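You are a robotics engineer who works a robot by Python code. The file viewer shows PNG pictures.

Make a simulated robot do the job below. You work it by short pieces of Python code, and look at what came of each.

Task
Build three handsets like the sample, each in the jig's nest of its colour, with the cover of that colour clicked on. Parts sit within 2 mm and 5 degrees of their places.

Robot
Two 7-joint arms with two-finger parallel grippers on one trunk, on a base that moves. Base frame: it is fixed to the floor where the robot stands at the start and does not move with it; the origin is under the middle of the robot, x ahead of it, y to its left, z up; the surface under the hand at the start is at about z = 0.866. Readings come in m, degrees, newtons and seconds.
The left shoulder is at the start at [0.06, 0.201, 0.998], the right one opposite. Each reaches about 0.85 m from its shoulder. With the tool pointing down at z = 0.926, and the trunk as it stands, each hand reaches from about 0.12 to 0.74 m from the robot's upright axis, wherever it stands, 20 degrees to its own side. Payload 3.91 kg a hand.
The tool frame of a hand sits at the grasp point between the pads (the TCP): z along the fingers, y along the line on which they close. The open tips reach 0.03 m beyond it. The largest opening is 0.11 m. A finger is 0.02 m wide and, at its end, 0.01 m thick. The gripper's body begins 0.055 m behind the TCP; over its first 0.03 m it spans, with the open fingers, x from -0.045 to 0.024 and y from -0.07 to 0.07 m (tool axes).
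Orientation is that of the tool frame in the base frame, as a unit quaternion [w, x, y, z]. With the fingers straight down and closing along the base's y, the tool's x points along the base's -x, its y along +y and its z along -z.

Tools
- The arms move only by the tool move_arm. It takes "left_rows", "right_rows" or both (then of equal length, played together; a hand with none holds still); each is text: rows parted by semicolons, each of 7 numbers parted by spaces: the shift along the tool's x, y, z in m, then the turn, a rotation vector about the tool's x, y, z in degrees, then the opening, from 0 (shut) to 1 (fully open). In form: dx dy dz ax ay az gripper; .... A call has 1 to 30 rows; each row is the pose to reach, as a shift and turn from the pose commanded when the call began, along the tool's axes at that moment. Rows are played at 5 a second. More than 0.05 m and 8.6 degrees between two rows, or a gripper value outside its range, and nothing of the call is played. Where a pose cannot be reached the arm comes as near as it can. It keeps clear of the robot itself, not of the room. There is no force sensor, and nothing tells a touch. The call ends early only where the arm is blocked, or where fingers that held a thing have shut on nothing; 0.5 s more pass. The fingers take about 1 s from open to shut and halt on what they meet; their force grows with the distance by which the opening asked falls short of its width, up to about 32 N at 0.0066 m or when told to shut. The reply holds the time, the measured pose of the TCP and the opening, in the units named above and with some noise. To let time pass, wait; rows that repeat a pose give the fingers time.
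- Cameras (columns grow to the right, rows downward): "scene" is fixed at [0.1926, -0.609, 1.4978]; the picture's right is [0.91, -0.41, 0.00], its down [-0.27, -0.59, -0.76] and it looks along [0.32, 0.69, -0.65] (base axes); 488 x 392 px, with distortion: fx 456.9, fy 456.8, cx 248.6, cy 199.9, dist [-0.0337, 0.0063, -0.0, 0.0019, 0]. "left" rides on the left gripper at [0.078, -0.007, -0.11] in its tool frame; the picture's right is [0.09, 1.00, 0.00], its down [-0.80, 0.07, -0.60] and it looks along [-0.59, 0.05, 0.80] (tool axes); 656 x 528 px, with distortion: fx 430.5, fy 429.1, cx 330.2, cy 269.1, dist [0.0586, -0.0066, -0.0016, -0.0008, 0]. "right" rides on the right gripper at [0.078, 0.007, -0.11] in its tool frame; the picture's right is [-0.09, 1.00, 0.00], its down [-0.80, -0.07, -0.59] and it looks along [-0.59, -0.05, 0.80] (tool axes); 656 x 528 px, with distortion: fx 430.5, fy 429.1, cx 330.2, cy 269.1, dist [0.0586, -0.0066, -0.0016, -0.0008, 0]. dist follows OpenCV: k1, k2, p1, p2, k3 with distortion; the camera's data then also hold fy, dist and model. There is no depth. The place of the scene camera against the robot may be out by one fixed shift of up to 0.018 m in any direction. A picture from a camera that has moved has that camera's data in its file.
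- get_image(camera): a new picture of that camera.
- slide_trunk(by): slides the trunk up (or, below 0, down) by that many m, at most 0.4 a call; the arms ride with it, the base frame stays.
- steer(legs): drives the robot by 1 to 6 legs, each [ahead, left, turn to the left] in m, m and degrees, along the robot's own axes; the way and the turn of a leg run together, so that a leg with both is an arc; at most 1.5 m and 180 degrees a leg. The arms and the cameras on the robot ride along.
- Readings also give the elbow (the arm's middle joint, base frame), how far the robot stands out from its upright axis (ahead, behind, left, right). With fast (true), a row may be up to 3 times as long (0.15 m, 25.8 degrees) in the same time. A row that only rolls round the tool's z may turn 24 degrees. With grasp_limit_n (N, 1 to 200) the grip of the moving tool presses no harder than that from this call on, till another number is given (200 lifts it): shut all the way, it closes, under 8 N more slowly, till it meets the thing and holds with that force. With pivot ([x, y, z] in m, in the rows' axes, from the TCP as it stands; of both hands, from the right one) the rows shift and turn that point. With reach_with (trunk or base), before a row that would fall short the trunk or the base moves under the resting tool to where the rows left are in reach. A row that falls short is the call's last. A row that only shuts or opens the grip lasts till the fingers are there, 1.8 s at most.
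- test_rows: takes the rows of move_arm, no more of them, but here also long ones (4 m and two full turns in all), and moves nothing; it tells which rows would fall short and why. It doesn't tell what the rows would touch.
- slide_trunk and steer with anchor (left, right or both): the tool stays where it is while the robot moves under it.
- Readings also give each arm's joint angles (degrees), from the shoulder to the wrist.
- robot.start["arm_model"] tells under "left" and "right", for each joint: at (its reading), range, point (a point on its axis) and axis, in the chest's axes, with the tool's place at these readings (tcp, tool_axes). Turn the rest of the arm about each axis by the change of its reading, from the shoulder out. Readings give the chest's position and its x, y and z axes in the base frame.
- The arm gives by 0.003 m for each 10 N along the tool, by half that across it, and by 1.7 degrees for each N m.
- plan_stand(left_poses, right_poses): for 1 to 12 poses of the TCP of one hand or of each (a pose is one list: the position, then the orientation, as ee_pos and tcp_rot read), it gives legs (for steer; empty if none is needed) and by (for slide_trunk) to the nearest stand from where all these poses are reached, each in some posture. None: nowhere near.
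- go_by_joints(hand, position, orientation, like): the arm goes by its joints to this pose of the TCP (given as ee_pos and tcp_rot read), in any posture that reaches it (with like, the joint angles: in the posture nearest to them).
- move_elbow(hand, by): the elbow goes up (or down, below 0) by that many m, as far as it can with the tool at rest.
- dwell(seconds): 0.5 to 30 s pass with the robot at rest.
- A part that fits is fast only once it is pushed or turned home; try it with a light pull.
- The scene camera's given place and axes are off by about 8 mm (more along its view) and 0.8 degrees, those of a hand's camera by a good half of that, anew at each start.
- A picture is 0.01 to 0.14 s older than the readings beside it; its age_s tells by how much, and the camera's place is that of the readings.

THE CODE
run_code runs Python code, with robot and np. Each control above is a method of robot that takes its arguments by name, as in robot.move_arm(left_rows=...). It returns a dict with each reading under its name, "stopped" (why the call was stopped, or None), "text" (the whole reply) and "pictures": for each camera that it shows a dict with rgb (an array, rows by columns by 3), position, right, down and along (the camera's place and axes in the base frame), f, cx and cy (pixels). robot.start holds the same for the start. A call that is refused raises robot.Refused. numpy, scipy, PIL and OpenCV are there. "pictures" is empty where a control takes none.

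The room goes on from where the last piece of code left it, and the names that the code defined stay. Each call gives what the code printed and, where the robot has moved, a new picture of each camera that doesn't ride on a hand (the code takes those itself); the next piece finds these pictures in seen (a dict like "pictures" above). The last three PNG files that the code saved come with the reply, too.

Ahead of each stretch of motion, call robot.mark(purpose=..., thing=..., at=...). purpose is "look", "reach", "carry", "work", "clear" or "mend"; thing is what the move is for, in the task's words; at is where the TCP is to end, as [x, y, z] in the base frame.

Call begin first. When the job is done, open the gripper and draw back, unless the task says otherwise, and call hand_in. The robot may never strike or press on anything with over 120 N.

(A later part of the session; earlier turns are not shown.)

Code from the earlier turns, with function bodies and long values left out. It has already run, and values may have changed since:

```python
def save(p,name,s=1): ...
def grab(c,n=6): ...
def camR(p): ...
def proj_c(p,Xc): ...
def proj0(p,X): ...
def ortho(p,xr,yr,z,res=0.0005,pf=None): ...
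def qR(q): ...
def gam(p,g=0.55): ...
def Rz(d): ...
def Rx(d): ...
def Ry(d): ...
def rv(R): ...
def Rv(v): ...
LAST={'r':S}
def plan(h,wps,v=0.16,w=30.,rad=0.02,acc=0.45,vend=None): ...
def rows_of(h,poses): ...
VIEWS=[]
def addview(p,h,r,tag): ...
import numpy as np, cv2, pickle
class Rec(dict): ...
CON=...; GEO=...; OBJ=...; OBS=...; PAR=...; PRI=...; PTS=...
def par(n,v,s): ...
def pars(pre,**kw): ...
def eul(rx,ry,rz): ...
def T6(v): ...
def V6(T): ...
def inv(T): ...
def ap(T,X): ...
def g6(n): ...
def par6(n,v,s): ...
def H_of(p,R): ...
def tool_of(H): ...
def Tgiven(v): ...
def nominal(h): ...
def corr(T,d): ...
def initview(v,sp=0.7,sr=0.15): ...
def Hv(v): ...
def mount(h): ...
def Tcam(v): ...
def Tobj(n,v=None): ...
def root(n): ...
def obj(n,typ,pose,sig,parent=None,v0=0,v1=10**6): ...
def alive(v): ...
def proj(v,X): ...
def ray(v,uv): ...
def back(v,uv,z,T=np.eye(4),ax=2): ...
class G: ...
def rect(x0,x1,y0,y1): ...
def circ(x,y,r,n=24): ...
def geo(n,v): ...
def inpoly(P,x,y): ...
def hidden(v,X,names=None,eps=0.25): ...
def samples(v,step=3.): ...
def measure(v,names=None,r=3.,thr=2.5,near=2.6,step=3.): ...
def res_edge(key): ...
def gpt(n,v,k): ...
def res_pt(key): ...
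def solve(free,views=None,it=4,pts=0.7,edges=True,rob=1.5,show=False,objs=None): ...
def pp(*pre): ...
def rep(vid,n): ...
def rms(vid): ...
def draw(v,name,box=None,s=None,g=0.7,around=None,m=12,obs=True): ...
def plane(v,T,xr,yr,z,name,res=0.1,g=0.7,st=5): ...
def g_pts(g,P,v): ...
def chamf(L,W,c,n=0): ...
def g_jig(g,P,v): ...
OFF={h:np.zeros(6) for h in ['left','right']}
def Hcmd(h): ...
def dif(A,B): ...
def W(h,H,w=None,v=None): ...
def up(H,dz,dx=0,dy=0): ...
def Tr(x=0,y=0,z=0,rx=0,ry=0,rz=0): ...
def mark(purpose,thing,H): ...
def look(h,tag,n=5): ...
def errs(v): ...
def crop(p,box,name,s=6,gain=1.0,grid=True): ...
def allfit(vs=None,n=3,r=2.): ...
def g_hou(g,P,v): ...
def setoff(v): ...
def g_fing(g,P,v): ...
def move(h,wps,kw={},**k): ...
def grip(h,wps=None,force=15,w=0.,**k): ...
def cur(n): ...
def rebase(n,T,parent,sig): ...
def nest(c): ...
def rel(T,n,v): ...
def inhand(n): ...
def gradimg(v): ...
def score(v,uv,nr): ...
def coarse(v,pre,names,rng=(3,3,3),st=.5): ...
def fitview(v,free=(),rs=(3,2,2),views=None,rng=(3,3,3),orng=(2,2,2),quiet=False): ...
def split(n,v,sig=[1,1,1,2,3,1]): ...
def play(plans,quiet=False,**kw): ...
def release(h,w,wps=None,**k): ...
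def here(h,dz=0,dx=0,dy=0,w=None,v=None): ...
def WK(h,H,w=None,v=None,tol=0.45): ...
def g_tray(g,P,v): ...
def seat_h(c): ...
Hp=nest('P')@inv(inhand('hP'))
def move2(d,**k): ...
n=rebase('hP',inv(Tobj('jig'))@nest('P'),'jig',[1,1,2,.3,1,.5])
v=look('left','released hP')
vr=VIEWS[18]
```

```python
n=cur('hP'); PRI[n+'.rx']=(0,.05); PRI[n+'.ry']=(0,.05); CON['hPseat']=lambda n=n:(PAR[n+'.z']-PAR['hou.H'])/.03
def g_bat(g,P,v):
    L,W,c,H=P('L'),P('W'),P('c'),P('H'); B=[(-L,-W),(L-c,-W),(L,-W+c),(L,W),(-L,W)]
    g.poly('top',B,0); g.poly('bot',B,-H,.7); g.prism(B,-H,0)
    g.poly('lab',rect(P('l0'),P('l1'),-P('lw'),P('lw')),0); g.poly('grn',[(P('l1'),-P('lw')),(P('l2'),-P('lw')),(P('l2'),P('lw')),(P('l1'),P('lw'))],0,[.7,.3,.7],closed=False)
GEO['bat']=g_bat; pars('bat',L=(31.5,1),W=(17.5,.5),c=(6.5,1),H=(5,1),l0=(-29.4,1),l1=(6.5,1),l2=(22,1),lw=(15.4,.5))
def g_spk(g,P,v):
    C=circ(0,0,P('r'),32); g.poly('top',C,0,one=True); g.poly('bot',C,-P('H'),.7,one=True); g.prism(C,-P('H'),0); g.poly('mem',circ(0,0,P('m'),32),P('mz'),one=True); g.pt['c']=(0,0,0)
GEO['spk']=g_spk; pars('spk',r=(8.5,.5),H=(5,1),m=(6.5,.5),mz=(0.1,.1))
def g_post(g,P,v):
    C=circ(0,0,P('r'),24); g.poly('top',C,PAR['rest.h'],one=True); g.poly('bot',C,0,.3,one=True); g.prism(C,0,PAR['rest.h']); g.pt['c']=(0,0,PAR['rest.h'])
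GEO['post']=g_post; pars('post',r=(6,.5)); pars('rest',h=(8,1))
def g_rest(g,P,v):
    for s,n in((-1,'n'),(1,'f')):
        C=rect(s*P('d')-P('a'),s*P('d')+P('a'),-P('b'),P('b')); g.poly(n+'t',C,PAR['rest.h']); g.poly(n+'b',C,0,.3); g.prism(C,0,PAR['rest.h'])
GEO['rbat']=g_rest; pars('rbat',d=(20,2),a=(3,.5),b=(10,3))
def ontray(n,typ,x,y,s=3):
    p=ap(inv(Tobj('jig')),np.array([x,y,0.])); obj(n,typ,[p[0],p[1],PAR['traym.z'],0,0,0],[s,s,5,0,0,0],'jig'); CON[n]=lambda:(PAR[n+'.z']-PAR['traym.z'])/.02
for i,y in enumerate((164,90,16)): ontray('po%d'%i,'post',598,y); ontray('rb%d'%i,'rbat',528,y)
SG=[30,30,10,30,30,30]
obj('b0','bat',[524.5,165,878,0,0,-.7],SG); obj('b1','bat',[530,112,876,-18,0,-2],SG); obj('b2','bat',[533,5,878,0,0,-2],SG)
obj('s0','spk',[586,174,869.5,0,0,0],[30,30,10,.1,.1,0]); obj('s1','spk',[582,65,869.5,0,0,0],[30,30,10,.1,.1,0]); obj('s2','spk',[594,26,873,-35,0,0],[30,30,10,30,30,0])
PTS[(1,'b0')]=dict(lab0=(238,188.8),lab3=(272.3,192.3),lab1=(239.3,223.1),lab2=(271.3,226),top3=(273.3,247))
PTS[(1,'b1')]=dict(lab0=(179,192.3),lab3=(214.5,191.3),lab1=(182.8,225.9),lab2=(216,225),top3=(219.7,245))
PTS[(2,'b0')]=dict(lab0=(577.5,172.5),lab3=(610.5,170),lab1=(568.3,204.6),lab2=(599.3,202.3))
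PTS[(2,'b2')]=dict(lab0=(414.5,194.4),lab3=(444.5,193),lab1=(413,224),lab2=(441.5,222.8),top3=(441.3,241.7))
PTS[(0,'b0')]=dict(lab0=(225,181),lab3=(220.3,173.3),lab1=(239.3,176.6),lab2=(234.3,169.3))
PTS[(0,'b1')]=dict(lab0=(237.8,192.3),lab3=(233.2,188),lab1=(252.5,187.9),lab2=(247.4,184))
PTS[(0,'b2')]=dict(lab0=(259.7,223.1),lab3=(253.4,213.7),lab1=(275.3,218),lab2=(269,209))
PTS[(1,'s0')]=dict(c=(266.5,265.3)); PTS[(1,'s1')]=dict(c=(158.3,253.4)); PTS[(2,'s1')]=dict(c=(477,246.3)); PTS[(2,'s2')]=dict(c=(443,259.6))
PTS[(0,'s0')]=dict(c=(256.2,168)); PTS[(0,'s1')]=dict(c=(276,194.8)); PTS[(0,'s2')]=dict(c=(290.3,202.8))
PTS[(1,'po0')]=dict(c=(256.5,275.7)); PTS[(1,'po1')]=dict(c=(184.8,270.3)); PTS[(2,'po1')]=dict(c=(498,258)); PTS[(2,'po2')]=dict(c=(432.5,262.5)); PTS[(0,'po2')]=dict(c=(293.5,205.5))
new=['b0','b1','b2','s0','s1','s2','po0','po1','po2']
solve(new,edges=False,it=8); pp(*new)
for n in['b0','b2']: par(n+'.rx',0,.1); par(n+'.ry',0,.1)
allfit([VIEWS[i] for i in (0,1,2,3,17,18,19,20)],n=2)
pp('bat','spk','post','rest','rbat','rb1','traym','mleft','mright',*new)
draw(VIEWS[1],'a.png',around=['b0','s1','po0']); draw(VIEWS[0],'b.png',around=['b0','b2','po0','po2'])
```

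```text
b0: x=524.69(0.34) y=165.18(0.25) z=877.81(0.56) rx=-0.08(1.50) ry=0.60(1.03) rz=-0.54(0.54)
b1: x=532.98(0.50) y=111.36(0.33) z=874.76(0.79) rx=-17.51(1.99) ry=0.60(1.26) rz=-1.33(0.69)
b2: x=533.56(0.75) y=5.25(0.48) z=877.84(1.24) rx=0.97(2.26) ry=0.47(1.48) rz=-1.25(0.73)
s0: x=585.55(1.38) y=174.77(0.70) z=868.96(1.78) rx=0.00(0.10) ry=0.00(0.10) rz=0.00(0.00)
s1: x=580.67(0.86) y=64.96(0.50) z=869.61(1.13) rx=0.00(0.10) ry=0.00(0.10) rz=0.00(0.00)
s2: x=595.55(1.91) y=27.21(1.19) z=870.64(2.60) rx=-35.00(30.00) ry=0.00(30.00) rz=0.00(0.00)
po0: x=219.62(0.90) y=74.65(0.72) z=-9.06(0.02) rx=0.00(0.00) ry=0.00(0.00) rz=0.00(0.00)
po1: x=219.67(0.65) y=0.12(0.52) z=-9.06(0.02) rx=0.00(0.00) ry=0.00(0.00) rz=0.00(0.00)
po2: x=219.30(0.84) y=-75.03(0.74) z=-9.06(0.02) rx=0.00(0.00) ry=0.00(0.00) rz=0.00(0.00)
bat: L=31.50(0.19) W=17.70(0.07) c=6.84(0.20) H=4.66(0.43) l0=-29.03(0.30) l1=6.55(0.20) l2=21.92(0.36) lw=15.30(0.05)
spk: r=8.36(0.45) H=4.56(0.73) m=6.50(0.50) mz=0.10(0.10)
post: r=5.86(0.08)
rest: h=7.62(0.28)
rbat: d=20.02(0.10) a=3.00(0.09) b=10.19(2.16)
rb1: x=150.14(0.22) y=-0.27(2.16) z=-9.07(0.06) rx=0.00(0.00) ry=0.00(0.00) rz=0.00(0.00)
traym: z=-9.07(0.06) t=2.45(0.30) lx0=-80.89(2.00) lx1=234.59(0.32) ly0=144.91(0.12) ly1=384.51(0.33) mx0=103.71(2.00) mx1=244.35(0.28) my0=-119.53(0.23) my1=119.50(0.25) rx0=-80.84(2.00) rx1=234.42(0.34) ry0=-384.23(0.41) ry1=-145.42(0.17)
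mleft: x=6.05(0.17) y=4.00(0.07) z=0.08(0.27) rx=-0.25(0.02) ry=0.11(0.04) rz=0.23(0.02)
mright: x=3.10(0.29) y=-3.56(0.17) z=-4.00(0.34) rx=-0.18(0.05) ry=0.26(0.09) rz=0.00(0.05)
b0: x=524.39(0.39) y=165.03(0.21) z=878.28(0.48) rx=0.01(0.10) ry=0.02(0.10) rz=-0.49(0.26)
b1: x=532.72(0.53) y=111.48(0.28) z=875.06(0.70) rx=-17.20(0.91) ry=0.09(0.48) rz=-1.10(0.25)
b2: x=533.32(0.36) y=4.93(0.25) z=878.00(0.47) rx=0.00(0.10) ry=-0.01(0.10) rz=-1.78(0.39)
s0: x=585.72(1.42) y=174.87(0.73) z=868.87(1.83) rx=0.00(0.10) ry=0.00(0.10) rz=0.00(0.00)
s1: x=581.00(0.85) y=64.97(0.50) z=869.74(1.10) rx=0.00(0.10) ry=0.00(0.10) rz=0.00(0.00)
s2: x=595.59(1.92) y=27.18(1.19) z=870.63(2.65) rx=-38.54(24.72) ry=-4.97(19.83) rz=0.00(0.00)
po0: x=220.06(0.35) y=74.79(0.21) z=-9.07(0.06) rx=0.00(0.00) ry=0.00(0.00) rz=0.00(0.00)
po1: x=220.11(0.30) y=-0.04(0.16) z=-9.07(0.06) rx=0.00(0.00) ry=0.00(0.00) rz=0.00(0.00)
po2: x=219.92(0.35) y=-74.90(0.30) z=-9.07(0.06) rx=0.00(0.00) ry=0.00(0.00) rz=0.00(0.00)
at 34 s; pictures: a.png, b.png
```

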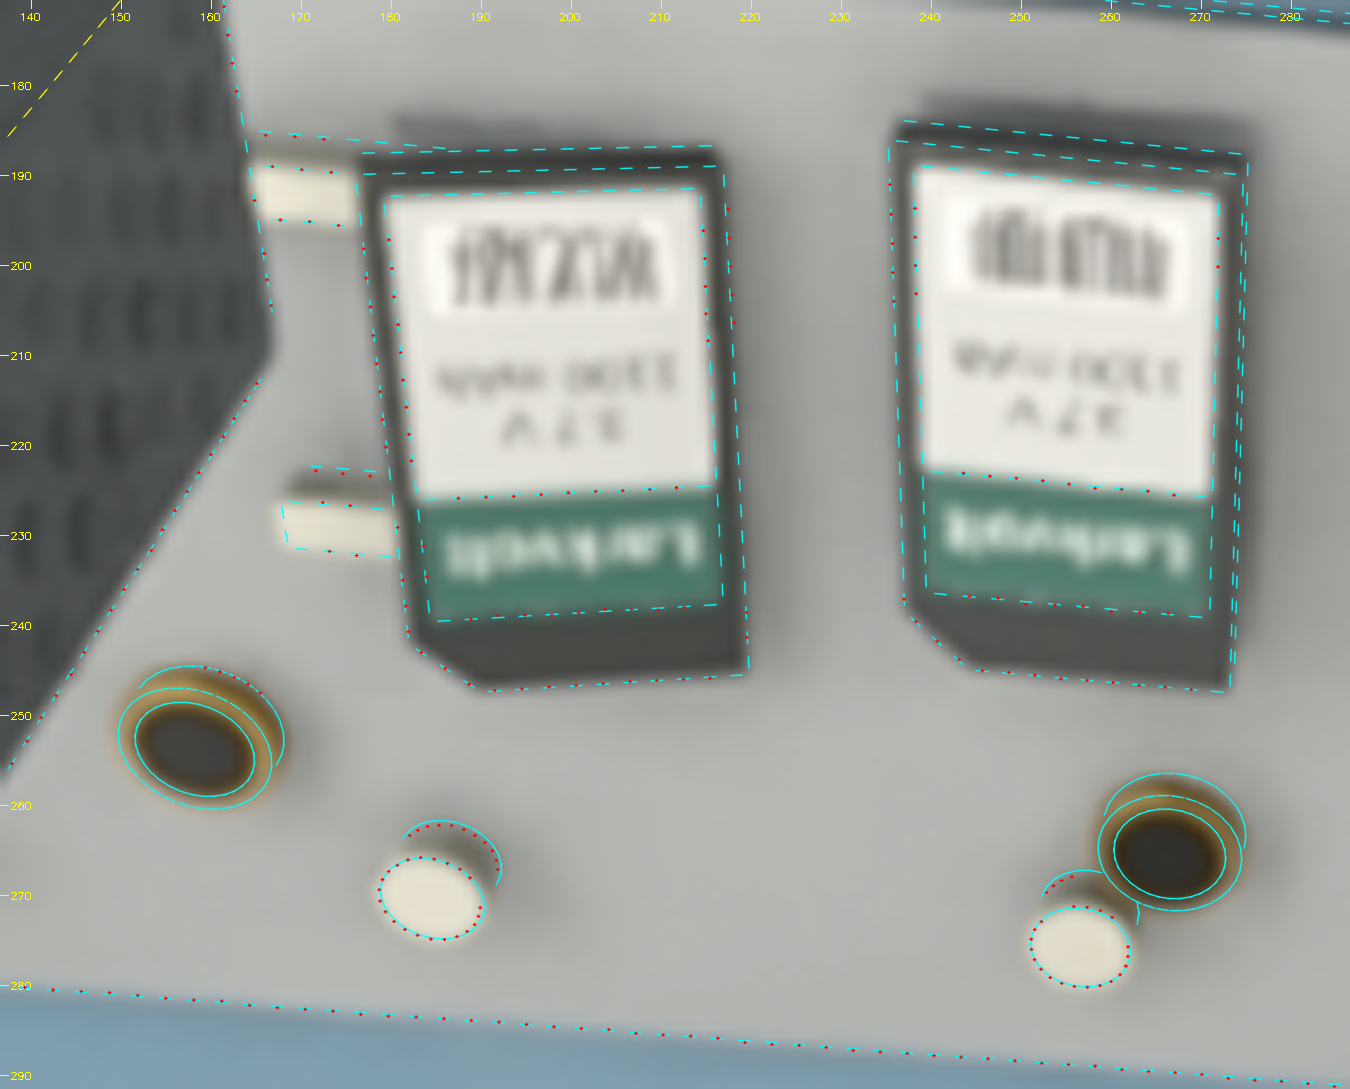

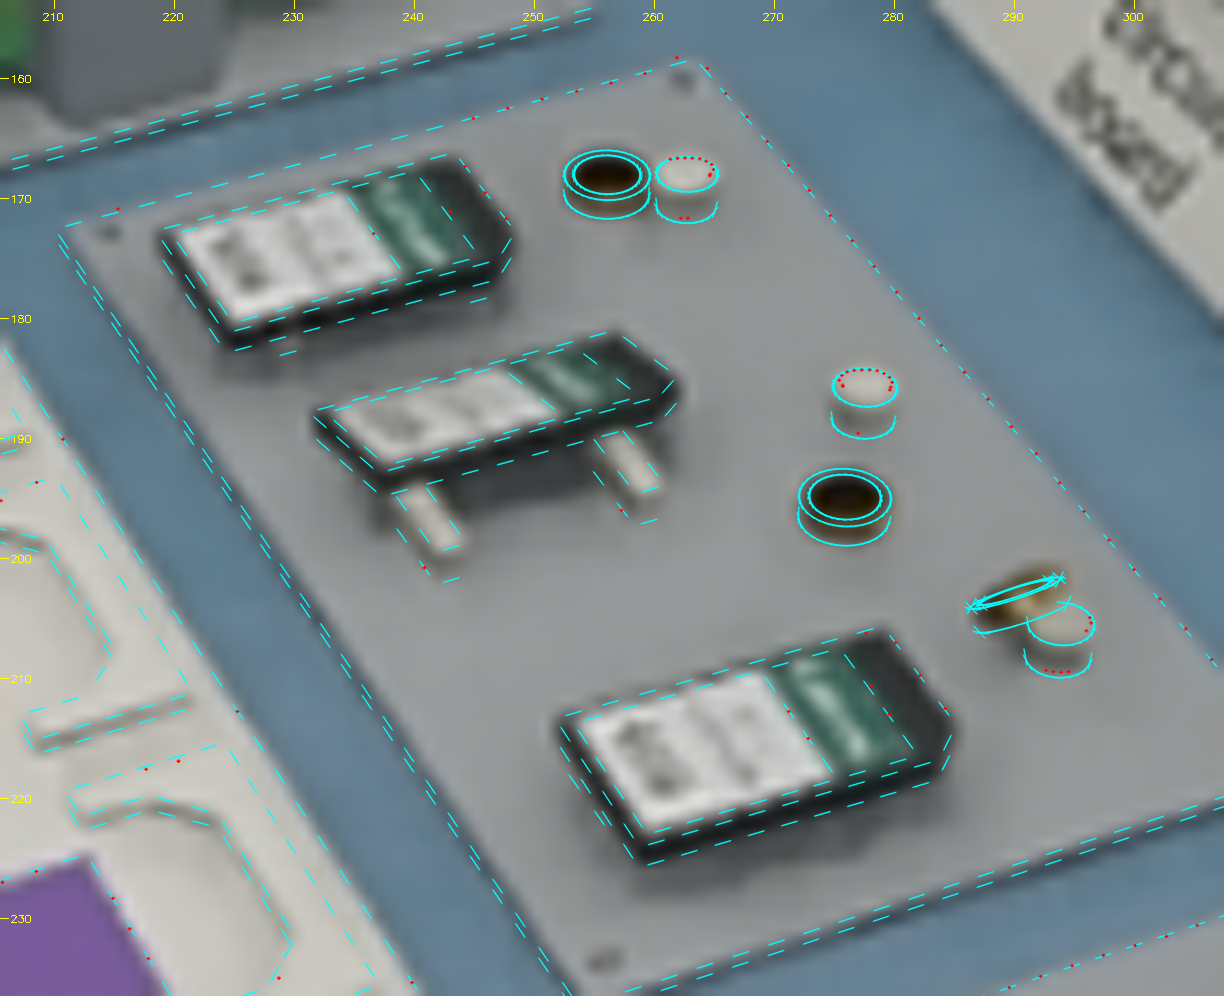

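```python
for k in list(PTS):
    if k[1][0]=='b' or k[1].startswith('po'): del PTS[k]
for i,y in enumerate((75,0,-75)): par('rb%d.y'%i,y,.3); par('rb%d.x'%i,150.1,.3)
par('bat.H',5.5,.5); par('rest.h',8,.2)
def near_check(v): pass
OFF['left']=np.array([-2.2,-1.2,0.8,0,0.05,0])
Hg=Tobj('b2')@Tr(0,0,-2.2); mark('reach','battery',Hg)
move('left',[here('left',28),W('left',up(Hg,28),47),W('left',up(Hg,8),None,0.04)])
v=look('left','over b2'); fitview(v,['b2','s1','s2'],orng=None); pp('b2'); print('part in hand frame',rel(Hv(v),'b2',v)); draw(v,'a.png',obs=True)
r=robot.dwell(seconds=1.0); print(r['left_ee_pos'],r['left_joint angles']); LAST['r']=r
v=look('left','over b2 later'); fitview(v,[]); print('part in hand frame',rel(Hv(v),'b2',v))
```

```text
left rows 10 t 36.0 cmd [0.5355 0.0061 0.913 ] err mm [-0.49 -0.73  1.2 ] deg [-0.12  0.06  0.06] w 0.0465 stopped None
   q [-23.7, 50.4, 3.3, 72.3, -22.1, 67.9, 34.6] elbow [0.3021, 0.1805, 1.2352] chest [0.0029, 0.0003, 0.9979]
view 21 left over b2
v21 true [534.18   4.64 883.51  -0.21  -0.06  -1.71] true-cmd [-1.34 -1.49  0.51 -0.22  0.    0.07] true-cam [ 0.15  0.58 -1.06 -0.08  0.01  0.07] true-ee [-0.82 -0.7  -0.69 -0.1  -0.05  0.01]
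view 21 fleft:84/0.36 tray:83/0.50 po0:12/2.15 rb1:90/0.43 po2:13/1.22 rb2:4/2.16 b1:249/0.45 b2:343/0.47 s2:34/0.24
b2: x=533.60(0.09) y=5.12(0.04) z=877.91(0.13) rx=-0.02(0.10) ry=0.02(0.09) rz=-1.76(0.08)
part in hand frame [-0.5973  0.4866 -5.5942  0.1894  0.0796 -0.0442]
[0.5349, 0.0054, 0.9146] [-23.7, 50.3, 3.3, 72.3, -22.1, 67.8, 34.6]
view 22 left over b2 later
v22 true [534.08   4.63 883.94  -0.24  -0.11  -1.73] true-cmd [-1.44 -1.5   0.94 -0.25 -0.05  0.05] true-cam [ 0.23  0.57 -1.   -0.09  0.    0.07] true-ee [-0.88 -0.71 -0.66 -0.13  0.01 -0.01]
view 22 fleft:83/0.37 tray:84/0.51 po0:12/1.89 rb1:90/0.53 po2:14/1.17 rb2:4/2.25 b1:249/0.46 b2:343/0.44 s2:36/0.26
part in hand frame [-0.5056  0.5071 -6.0255  0.2201  0.1325 -0.0239]
at 37 s; pictures: scene, a.png
```

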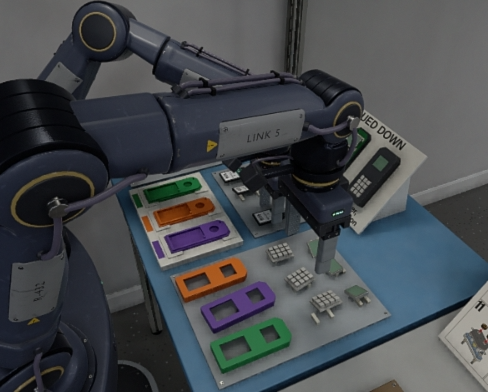

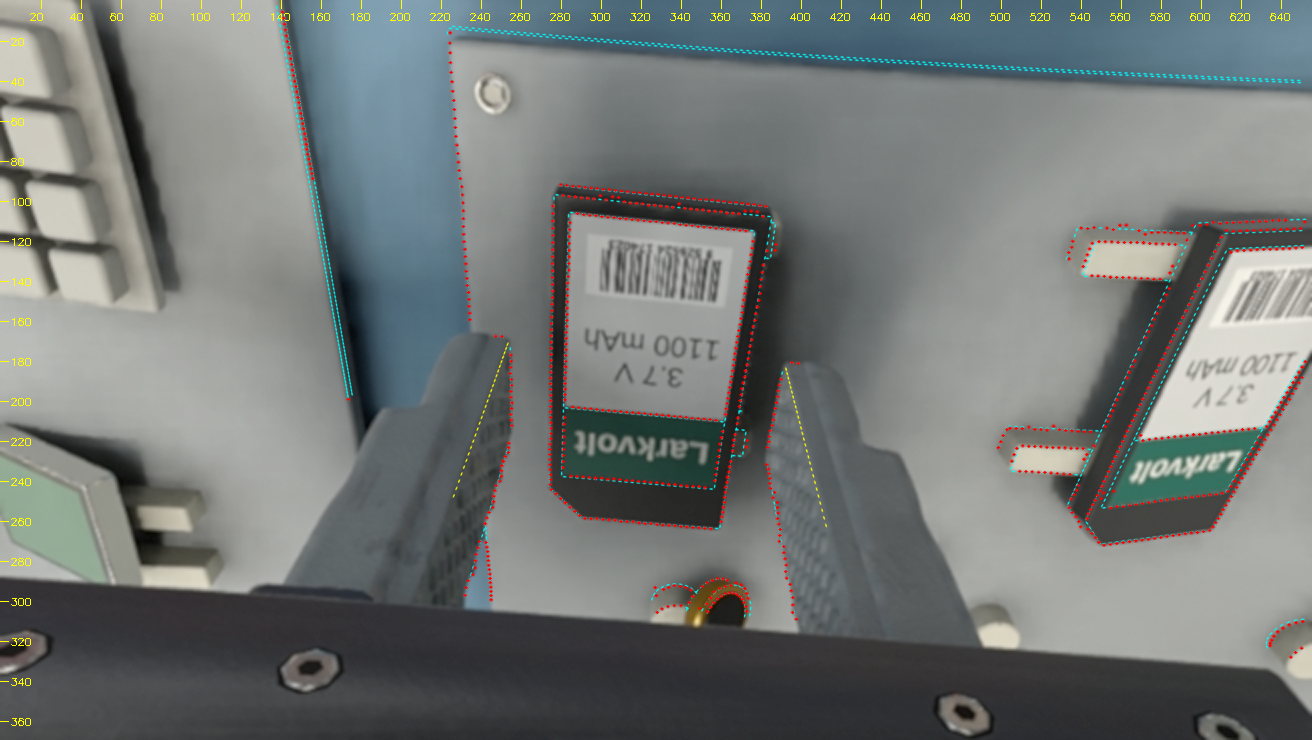

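```python
for k in list(OBS):
    if k[0]==21: del OBS[k]
par('traym.mx0',105,1)
allfit([VIEWS[22]],n=3)
pp('bat','b2','b1','rest','rbat','traym'); v=VIEWS[22]; rep(22,'b2'); rep(22,'b1'); d=rel(Hv(v),'b2',v); print('part in hand frame',d)
mark('reach','battery',Hg)
grip('left',[here('left',d[2]-2.5,dy=.4,v=0.02)],10)
rebase('b2',Tr(-.5,0,2.4,.2,0,0),'left',[2,1,2,.5,1,1])
v=look('left','held b2'); fitview(v,[cur('b2')]); pp(cur('b2')); draw(v,'a.png',around=[cur('b2')],m=40)
```

```text
bat: L=31.81(0.06) W=17.75(0.04) c=6.88(0.09) H=4.36(0.09) l0=-28.70(0.06) l1=6.58(0.05) l2=21.93(0.17) lw=15.24(0.03)
b2: x=533.34(0.27) y=5.01(0.21) z=877.79(0.37) rx=-0.01(0.10) ry=0.02(0.09) rz=-1.88(0.09)
b1: x=532.76(0.25) y=111.40(0.19) z=874.98(0.35) rx=-17.40(0.16) ry=0.22(0.16) rz=-1.23(0.11)
rest: h=7.71(0.13)
rbat: d=20.04(0.04) a=2.96(0.03) b=10.70(0.22)
traym: z=-9.06(0.05) t=2.24(0.26) lx0=-80.89(2.00) lx1=234.67(0.29) ly0=144.91(0.11) ly1=384.51(0.31) mx0=105.00(1.00) mx1=244.43(0.24) my0=-119.58(0.13) my1=119.50(0.24) rx0=-80.84(2.00) rx1=234.49(0.30) ry0=-384.32(0.37) ry1=-145.50(0.14)
22 b2 top0:48/-0.09 top1:7/-0.03 top2:22/-0.07 top3:44/0.16 top4:34/-0.17 bot4:35/0.24 lab0:30/0.16 lab1:25/0.06 lab2:30/-0.05 lab3:29/-0.00 grn0:9/0.45 grn1:23/0.30 grn2:9/0.26
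22 b1 top0:52/-0.04 top1:5/-0.13 top2:18/-0.07 top3:33/0.13 top4:12/-0.07 bot0:45/0.12 bot1:5/-0.14 bot4:16/0.06 lab0:17/1.99 lab1:18/-0.00 lab2:14/-1.39 lab3:12/-0.01 grn0:2/-0.05 grn1:19/-0.01 grn2:11/-1.14
part in hand frame [-0.6863  0.5357 -6.1242  0.2248  0.0309 -0.1026]
left rows 4 t 39.1 cmd [0.5355 0.0065 0.9044] err mm [-0.19 -2.53  0.62] deg [-0.    0.17  0.07] w 0.035 stopped None
   q [-23.4, 51.2, 3.1, 72.4, -22.2, 67.0, 34.6] elbow [0.302, 0.1744, 1.2318] chest [0.0027, 0.0003, 0.9979]
view 23 left held b2
v23 true [534.62   4.39 875.14  -0.08   0.25  -1.74] true-cmd [-0.89 -2.14  0.76 -0.08  0.31  0.05] true-cam [ 0.82  0.4   0.65 -0.    0.1  -0.1 ] true-ee [-0.62  0.39  0.14 -0.08  0.14 -0.02]
view 23 fleft:52/0.64 tray:77/0.38 po0:2/1.84 po1:9/1.00 rb1:108/0.29 po2:7/1.14 rb2:5/2.43 b1:247/0.22 s2:17/0.53 b2_1:340/0.23
b2_1: x=-1.33(0.06) y=0.07(0.02) z=2.43(0.14) rx=0.18(0.26) ry=-0.28(0.16) rz=0.01(0.07)
at 39 s; pictures: scene, a.png
```

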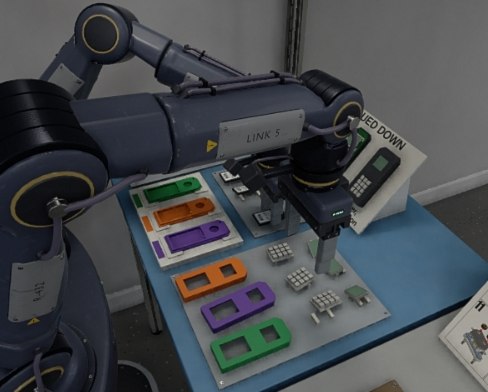

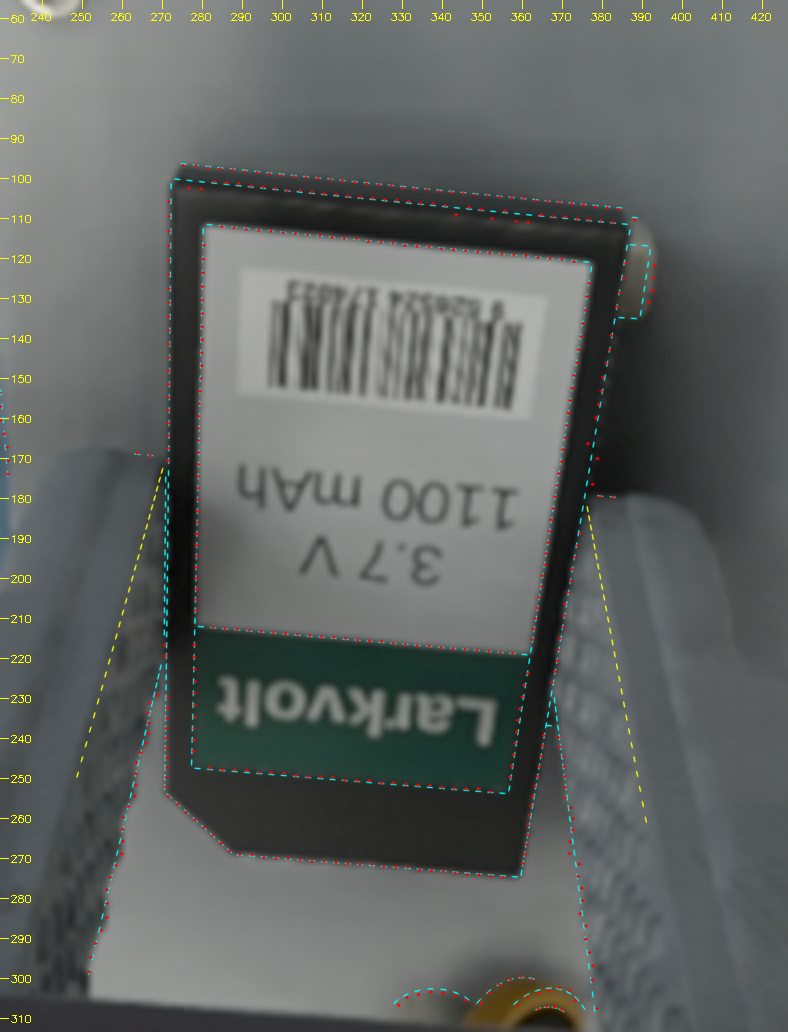

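```python
def g_bat(g,P,v):
    L,W,c,H=P('L'),P('W'),P('c'),P('H'); B=[(-L,-W),(L-c,-W),(L,-W+c),(L,W),(-L,W)]
    g.poly('top',B,0,[1,1,1,1,.3]); g.poly('bot',B,-H,.7); g.prism(B,-H,0); z=P('lz')
    g.poly('lab',rect(P('l0'),P('l1'),-P('lw'),P('lw')),z); g.poly('grn',[(P('l1'),-P('lw')),(P('l2'),-P('lw')),(P('l2'),P('lw')),(P('l1'),P('lw'))],z,[.7,.7,.7],closed=False)
GEO['bat']=g_bat; pars('bat',lz=(.5,.4))
def g_jig(g,P,v):
    L,W,t,c,e,hz,tx=P('L'),P('W'),P('t'),P('c'),P('e'),P('h'),P('tx')
    for i,n in((-1,'P'),(0,'O'),(1,'G')):
        y=i*P('p'); 
        g.poly('r'+n,rect(-P('a'),P('a'),y-P('b'),y+P('b')),P('dz')); g.poly('s'+n,rect(P('s0'),P('s1'),y-P('sb'),y+P('sb')),P('dz'))
        x=P('ox')
        F=[(x+e,y-W-t),(x+L+tx,y-W-t),(x+L+tx,y+W+t),(x+e,y+W+t),(x+e,y+W),(x+L-c,y+W),(x+L,y+W-c),(x+L,y-W+c),(x+L-c,y-W),(x+e,y-W)]
        N=[(x-e,y-W-t),(x-L-tx,y-W-t),(x-L-tx,y+W+t),(x-e,y+W+t),(x-e,y+W),(x-L,y+W),(x-L,y-W),(x-e,y-W)]
        for k,Q in(('F',F),('N',N)): g.poly('b'+k+n,Q,hz,.5); g.poly('u'+k+n,Q,0,.3); g.prism(Q,0,hz)
    R=rect(P('x0'),P('x1'),-P('y'),P('y')); g.poly('pl',R,0,.6); g.poly('plb',R,-12,0); g.prism(R,-12,0)
GEO['jigm']=g_jig; pars('jigm',dz=(.2,.3))
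allfit([VIEWS[22],VIEWS[23]],n=2,r=2.5)
pp('bat','b2',cur('b2'),'b1','jig','jigm','traym','rest','hou','mleft','fing')
def bay(c): return Tobj(cur('h'+c))@Tr((PAR['hou.x0']+PAR['hou.x1'])/2,0,0)
OFF['left']=np.array([-2.4,-1.3,0.9,-.13,-0.15,0])
Hp=bay('P')@Tr(0,0,PAR['bat.H'])@inv(inhand('b2')); mark('carry','battery',up(Hp,-2))
move('left',[here('left',25),W('left',up(Hp,22)),W('left',up(Hp,3),None,0.03)])
v=look('left','over bay P'); n=split('b2',v,[.5,.3,.5,.3,.5,.3]); fitview(v,[n],orng=(1,1,1)); pp(n); print('part in bay frame',rel(bay('P'),'b2',v)); draw(v,'a.png',around=[cur('hP')],m=20,obs=False)
```

```text
bat: L=31.80(0.05) W=17.77(0.03) c=6.90(0.07) H=4.40(0.06) l0=-29.01(0.06) l1=6.07(0.04) l2=21.27(0.07) lw=15.13(0.03) lz=0.77(0.04)
b2: x=533.36(0.26) y=4.92(0.20) z=877.71(0.35) rx=-0.00(0.10) ry=0.06(0.09) rz=-1.86(0.09)
b2_1: x=-1.31(0.17) y=0.06(0.03) z=2.51(0.34) rx=0.18(0.26) ry=-0.07(0.20) rz=0.01(0.07)
b1: x=532.80(0.24) y=111.34(0.18) z=874.74(0.34) rx=-17.61(0.11) ry=0.07(0.13) rz=-1.23(0.09)
jig: x=378.14(0.19) y=90.22(0.15) z=873.42(0.31) rx=0.00(0.02) ry=-0.01(0.02) rz=-0.06(0.03)
jigm: p=79.86(0.06) a=39.82(0.03) b=19.86(0.02) s0=-86.00(4.00) s1=-74.44(0.08) sb=24.86(0.06) L=62.46(0.06) W=25.65(0.03) t=7.16(0.02) c=8.90(0.11) e=41.12(0.03) h=3.23(0.04) x0=-88.69(5.00) x1=77.15(0.09) y=125.01(0.10) ox=0.03(0.03) tx=8.12(0.09) dz=-0.10(0.04)
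traym: z=-9.14(0.06) t=2.23(0.23) lx0=-80.90(2.00) lx1=234.59(0.28) ly0=144.90(0.11) ly1=384.45(0.30) mx0=105.00(1.00) mx1=244.39(0.24) my0=-119.62(0.12) my1=119.47(0.24) rx0=-80.84(2.00) rx1=234.48(0.29) ry0=-384.33(0.37) ry1=-145.51(0.14)
rest: h=7.62(0.11)
hou: L=59.21(0.06) W=22.17(0.02) c=7.85(0.10) fx=2.77(0.03) fy=2.78(0.01) fc=8.94(0.10) hb=3.86(0.03) H=8.28(0.03) x0=-54.46(0.06) x1=10.77(0.04) b=18.62(0.02) bc=7.09(0.03) bd=5.74(0.03) sx=34.14(0.05) sr=9.55(0.01) sd=5.68(0.05) px1=52.38(0.11) py1=12.24(0.12) px2=8.21(0.07) py2=-16.96(0.07) ph=4.00(2.00) pr=1.84(0.05)
mleft: x=6.06(0.17) y=4.01(0.07) z=0.07(0.27) rx=-0.25(0.02) ry=0.11(0.04) rz=0.23(0.02)
fing: a=9.62(0.03) dw=0.55(0.06) tap=-0.10(0.07)
left rows 11 t 41.8 cmd [0.3603 0.0121 0.9157] err mm [-0.96 -0.63 -1.39] deg [-0.08  0.23  0.1 ] w 0.035 stopped None
   q [-33.7, 30.6, 3.4, 109.9, -21.6, 54.1, 51.9] elbow [0.203, 0.2131, 1.303] chest [0.0024, 0.0005, 0.9979]
view 24 left over bay P
v24 true [358.4   11.23 885.54  -0.2    0.3    0.03] true-cmd [-1.74 -0.88 -0.15 -0.16  0.07  0.14] true-cam [ 0.25  1.19 -0.51 -0.01 -0.1   0.09] true-ee [-0.66 -0.21  1.24 -0.09 -0.16  0.03]
view 24 fleft:36/0.40 jig:273/0.15 hO_4:489/0.25 tray:10/0.96 hG_4:129/0.29 hP_4:294/0.40 b2_2:312/0.20
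b2_2: x=-1.30(0.07) y=0.05(0.02) z=2.50(0.15) rx=0.28(0.22) ry=-0.04(0.15) rz=-0.05(0.07)
part in bay frame [0.6706 0.4094 6.3456 0.0731 0.2559 0.0771]
at 42 s; pictures: scene, a.png
```

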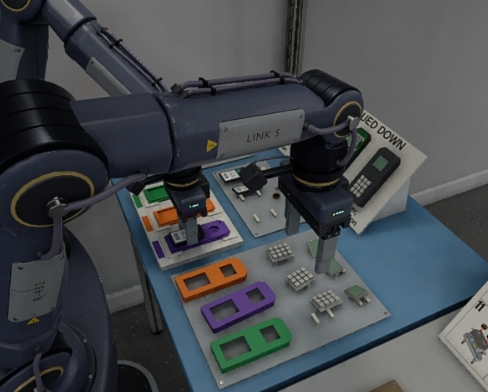

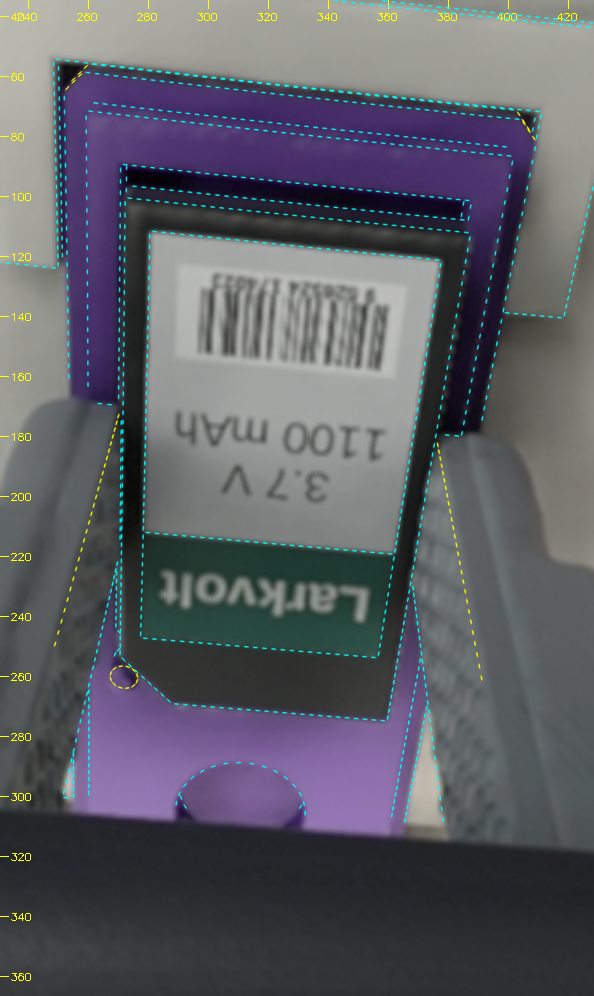

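```python
def check(h,part,T,tag,sig=[.5,.3,.5,.3,1.5,.3],extra=[],pic=None):
    v=look(h,tag); n=split(part,v,sig); fitview(v,[n]+extra,orng=(1,1,1)); pp(n); d=rel(T() if callable(T) else T,part,v); print('==> part in target frame',np.round(d,2))
    if pic: draw(v,pic,around=[n],m=50,obs=False)
    return v,d
move('left',[here('left',-.5,-.65,-.4,v=0.006),here('left',-3.0,-.65,-.4,v=0.008)])
v,d=check('left','b2',bay('P'),'in bay P')
```

```text
left rows 3 t 42.6 cmd [0.3596 0.0117 0.9127] err mm [-1.61 -0.73 -0.69] deg [-0.08  0.23  0.1 ] w 0.035 stopped None
   q [-33.8, 30.7, 3.4, 110.2, -21.7, 53.7, 52.2] elbow [0.203, 0.21, 1.3047] chest [0.0023, 0.0004, 0.9979]
view 25 left in bay P
v25 true [357.49  10.65 883.32  -0.11   0.3    0.04] true-cmd [-2.   -1.06  0.63 -0.07  0.08  0.14] true-cam [-0.23  0.42 -1.19 -0.01 -0.06  0.05] true-ee [-0.27 -0.29  1.31  0.   -0.15  0.04]
view 25 fleft:39/0.44 jig:275/0.14 hO_4:546/0.22 tray:14/0.68 hG_4:110/0.28 hP_4:238/0.96 b2_3:244/0.16
b2_3: x=-1.27(0.08) y=0.04(0.03) z=2.44(0.16) rx=0.33(0.22) ry=-0.09(0.16) rz=-0.04(0.08)
==> part in target frame [-0.2  -0.18  4.06  0.2   0.21  0.1 ]
at 43 s; pictures: scene
```

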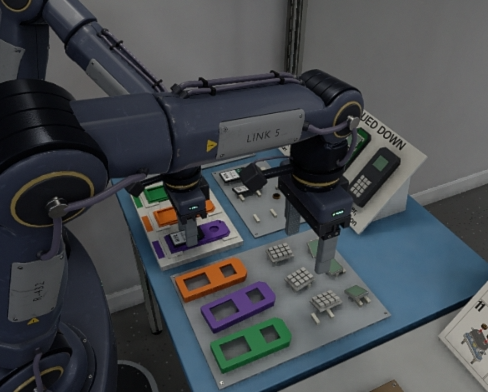

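```python
rep(24,'hP_4'); rep(25,'hP_4'); pp('hP_4')
def resplit_h(c,v):
    n=split('h'+c,v,[.5,.5,5,.05,.05,.4]); CON[n]=lambda:(PAR[n+'.z']-(PAR['hou.H'] if OBJ[n]['parent']=='jig' else PAR['hou.H']+PAR['jig.z']))/.03; return n
v=VIEWS[25]; n=resplit_h('P',v); fitview(v,[n,cur('b2')],rng=None,orng=None); pp(n); rep(25,n); print(rel(bay('P'),'b2',v))
draw(v,'a.png',(240,40,420,310),obs=True)
```

```text
24 hP_4 top0:31/0.13 top4:41/0.25 top5:41/0.81 topb5:33/0.76 fl0:13/0.08 fl4:37/-0.03 fl6:46/0.04 bay4:37/0.03 sp:14/-0.08 spb:1/-0.07
25 hP_4 top0:23/0.12 top4:37/-0.13 top5:43/1.40 topb5:25/-1.24 fl0:14/0.03 fl4:33/0.00 fl6:47/0.85 bay3:3/0.00 sp:12/0.11 pin2:1/0.33
hP_4: x=0.22(0.06) y=-79.37(0.07) z=8.29(0.04) rx=0.01(0.05) ry=0.01(0.05) rz=-0.03(0.04)
v25 true [357.48  10.66 883.39  -0.16   0.26   0.03] true-cmd [-2.01 -1.06  0.7  -0.12  0.04  0.13] true-cam [-0.24  0.42 -1.11 -0.06 -0.1   0.04] true-ee [-0.28 -0.28  1.39 -0.05 -0.2   0.03]
view 25 fleft:38/0.51 jig:277/0.14 hO_4:547/0.21 tray:13/0.86 hG_4:109/0.23 b2_3:244/0.16 hP_5:231/0.36
hP_5: x=0.55(0.04) y=-79.43(0.04) z=8.27(0.03) rx=0.01(0.05) ry=0.03(0.05) rz=-0.18(0.05)
25 hP_5 top0:23/-0.06 top4:38/-0.00 top5:42/0.26 topb5:28/0.51 fl0:12/-0.12 fl4:33/-0.05 fl6:41/-0.09 sp:12/-0.24 pin2:2/0.15
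[-0.5522 -0.1818  4.174   0.1234  0.1689  0.2142]
at 43 s; pictures: a.png
```

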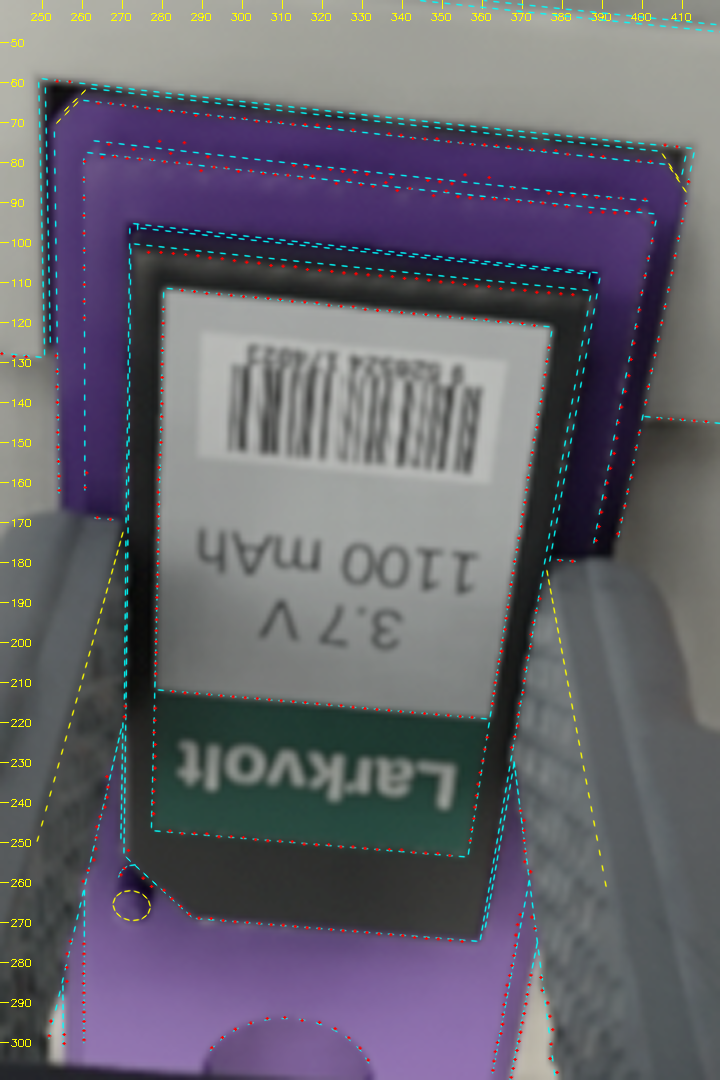

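```python
mark('clear','battery',up(Hcmd('left'),-.6))
release('left',42,[here('left',-.6,dx=.2,v=0.004)])
def put(part,c,T,sig=[1,1,2,2,2,2]):
    return rebase(part,inv(Tobj('jig'))@T,'jig',sig)
n=put('b2','P',bay('P')@Tr(0,0,-1))
v=look('left','released b2'); hn=resplit_h('P',v); fitview(v,[n,hn],orng=(1,1,1)); pp(hn); print('part in bay frame',rel(bay('P'),'b2',v)); draw(v,'a.png',(240,40,420,310),obs=False)
```

```text
left rows 2 t 43.4 cmd [0.3598 0.0117 0.9121] err mm [-1.41 -1.03 -0.19] deg [-0.08  0.23  0.1 ] w 0.042 stopped None
   q [-33.8, 30.8, 3.4, 110.0, -21.7, 53.8, 52.2] elbow [0.2033, 0.2104, 1.3027] chest [0.0023, 0.0004, 0.9979]
view 26 left released b2
v26 true [357.56  10.36 883.57  -0.21   0.31   0.03] true-cmd [-2.13 -1.35  1.48 -0.17  0.08  0.13] true-cam [-0.24  0.33 -0.87 -0.15 -0.1   0.04] true-ee [-0.6  -0.28  1.67 -0.1  -0.15  0.03]
view 26 fleft:61/0.46 jig:301/0.19 hO_4:510/0.22 tray:9/1.81 hG_4:110/0.21 b2_4:188/0.28 hP_6:372/0.30
hP_6: x=0.52(0.03) y=-79.43(0.04) z=8.28(0.03) rx=0.01(0.05) ry=0.05(0.05) rz=-0.09(0.04)
part in bay frame [-0.5772 -0.2252 -0.7013 -0.1825 -0.8258  0.1009]
at 43 s; pictures: scene, a.png
```

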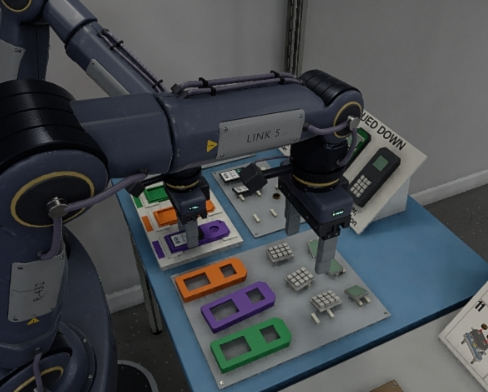

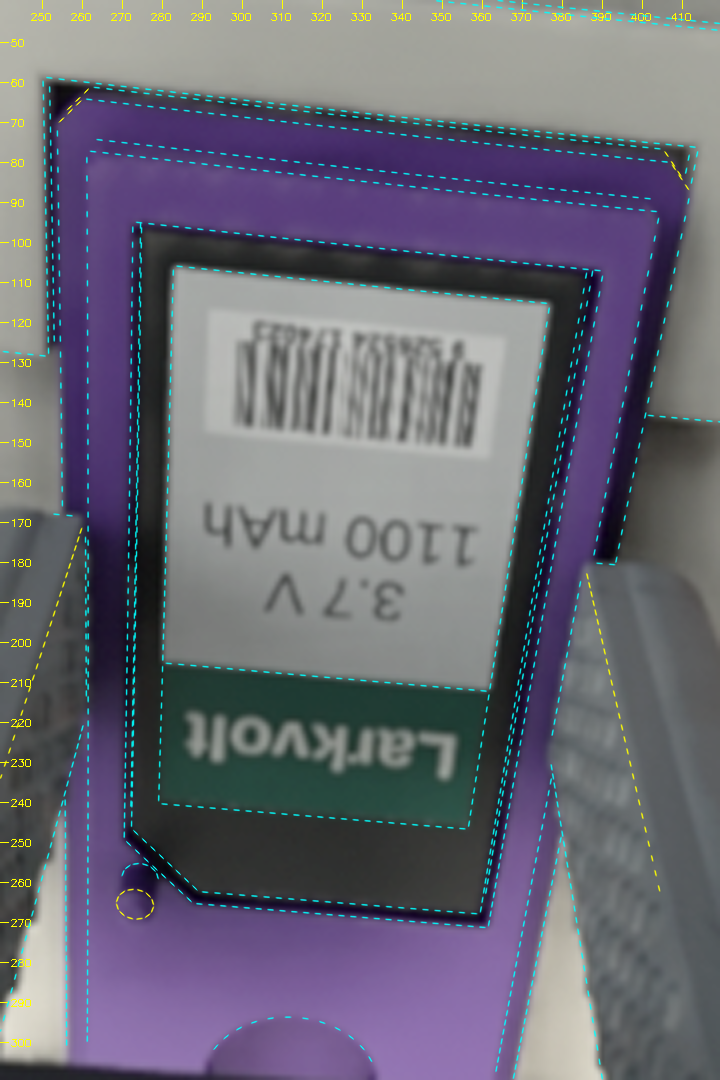

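```python
OFF['left']=np.array([-1.5,-1.0,0.6,-.1,0.05,0])
Hg=Tobj('b0')@Tr(0,0,-2.0); mark('reach','battery',Hg)
move('left',[here('left',22),W('left',up(Hg,30),47),W('left',up(Hg,8),None,0.03)])
v=look('left','over b0'); fitview(v,['b0','s0'],orng=None); pp('b0'); d=rel(Hv(v),'b0',v); print('part in hand frame',d); draw(v,'a.png',obs=True)
```

```text
left rows 13 t 46.4 cmd [0.5255 0.1662 0.9142] err mm [-2.16 -0.97  0.32] deg [-0.1   0.24  0.  ] w 0.0453 stopped None
   q [-9.5, 37.1, 0.0, 85.0, -22.3, 63.2, 20.2] elbow [0.2576, 0.2602, 1.262] chest [0.0028, 0.0008, 0.9975]
view 27 left over b0
v27 true [523.54 163.93 885.71   0.12  -0.07  -0.41] true-cmd [-1.92 -2.3   1.52  0.02 -0.06  0.05] true-cam [ 0.14  0.23 -0.76  0.15 -0.17 -0.02] true-ee [ 0.36 -1.27  1.21  0.12 -0.3   0.05]
view 27 fleft:86/0.42 tray:94/0.54 rb1:58/0.30 b0:346/0.24 b1:206/0.22 s0:46/0.56 s1:64/0.99 s2:3/1.04
b0: x=524.47(0.08) y=164.95(0.04) z=877.92(0.12) rx=0.01(0.09) ry=0.06(0.08) rz=-0.72(0.07)
part in hand frame [ 0.9125  1.0141 -7.7843 -0.1081  0.1356 -0.3117]
at 46 s; pictures: scene, a.png
```

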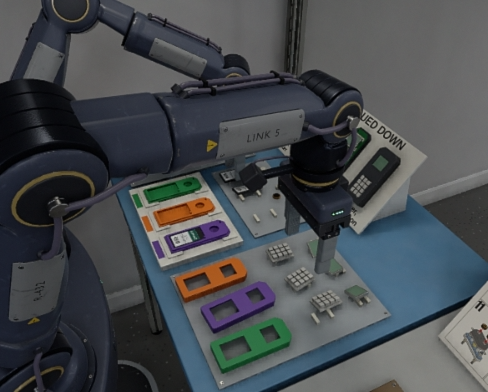

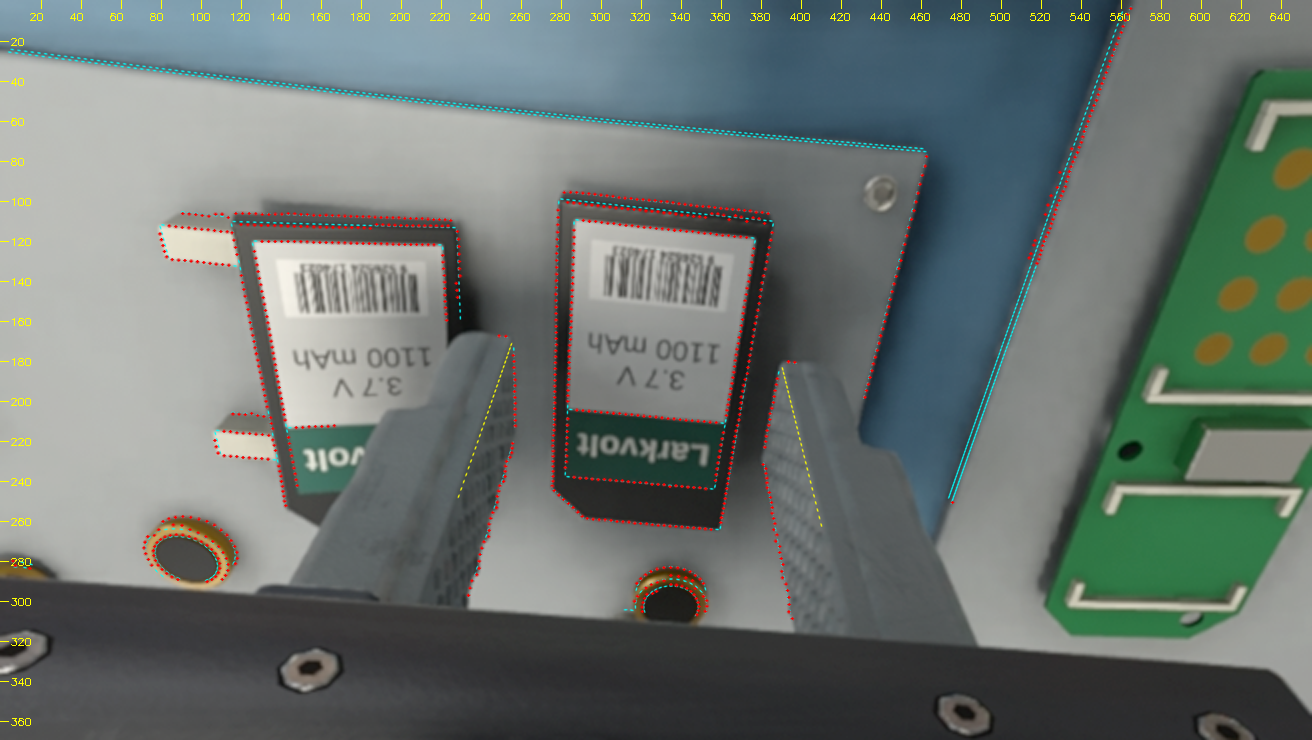

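```python
def take(h,part,force,dz,dx=0,dy=0,sig=[2,1,2,.5,1,1],v=0.02):
    Tw=Tobj(cur(part)); v0=[q for q in VIEWS if q['hand']==h][-1]
    grip(h,[here(h,dz,dx,dy,v=v)],force)
    T=V6(inv(up(Hv(v0),dz,dx,dy))@Tw); T[1]=0; T[5]=0
    rebase(part,T6(T),h,sig)
    v=look(h,'held '+part); fitview(v,[cur(part)]); pp(cur(part)); return v
v=take('left','b0',10,d[2]-2.1,0,1.0)
OFF['left']=np.array([-2.7,-1.1,0.9,0,0.2,0])
Hp=bay('G')@Tr(0,0,PAR['bat.H'])@inv(inhand('b0')); mark('carry','battery',up(Hp,-2))
move('left',[here('left',25),W('left',up(Hp,22)),W('left',up(Hp,3.5,-.4),None,0.02)])
v,d=check('left','b0',bay('G'),'over bay G'); rep(v['id'],cur('hG'))
```

```text
left rows 4 t 48.5 cmd [0.5255 0.1672 0.9043] err mm [ 0.64 -1.47  0.5 ] deg [-0.21 -0.1   0.23] w 0.0355 stopped None
   q [-8.9, 38.1, -0.2, 85.3, -22.4, 61.5, 20.0] elbow [0.2659, 0.2617, 1.2587] chest [0.0028, 0.0008, 0.9975]
view 28 left held b0
v28 true [525.75 165.3  874.86   0.15  -0.27  -0.33] true-cmd [ 0.29 -1.93  0.56  0.05 -0.26  0.13] true-cam [-0.07 -0.61 -0.78  0.23 -0.16  0.1 ] true-ee [-0.41 -0.34  0.06  0.26 -0.16 -0.1 ]
view 28 fleft:52/0.55 tray:144/0.52 rb1:61/0.25 b1:263/0.22 s0:31/0.64 s1:40/1.15 b0_1:343/0.22
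b0_1: x=-0.31(0.07) y=0.07(0.02) z=3.17(0.14) rx=-0.02(0.25) ry=-0.14(0.15) rz=-0.00(0.07)
left rows 12 t 51.3 cmd [0.3592 0.1708 0.9155] err mm [-0.56 -0.7  -2.23] deg [-0.14  0.1  -0.18] w 0.0354 stopped None
   q [-13.8, 14.8, -0.5, 120.7, -24.8, 51.9, 29.7] elbow [0.1441, 0.2951, 1.3113] chest [0.0023, 0.0009, 0.9975]
view 29 left over bay G
v29 true [358.33 169.99 884.56  -0.16  -0.22  -0.27] true-cmd [-0.88 -0.82 -0.97 -0.18 -0.12 -0.22] true-cam [ 0.19 -1.06  0.12 -0.06 -0.18  0.17] true-ee [-0.27 -0.05  1.26 -0.04 -0.22 -0.04]
view 29 fleft:37/0.63 jig:271/0.64 hO_4:549/0.36 tray:15/0.34 hG_4:252/0.64 b0_2:311/0.20
b0_2: x=-0.29(0.07) y=0.07(0.02) z=3.10(0.15) rx=-0.09(0.22) ry=-0.37(0.16) rz=-0.07(0.07)
==> part in target frame [ 1.43  0.29  5.95 -0.25 -0.55 -0.29]
29 hG_4 top0:27/0.10 top4:36/-0.23 top5:45/1.26 topb5:14/0.93 fl0:13/-0.07 fl4:22/0.05 fl6:46/0.64 bay4:37/0.17 sp:12/0.01
at 51 s; pictures: scene
```

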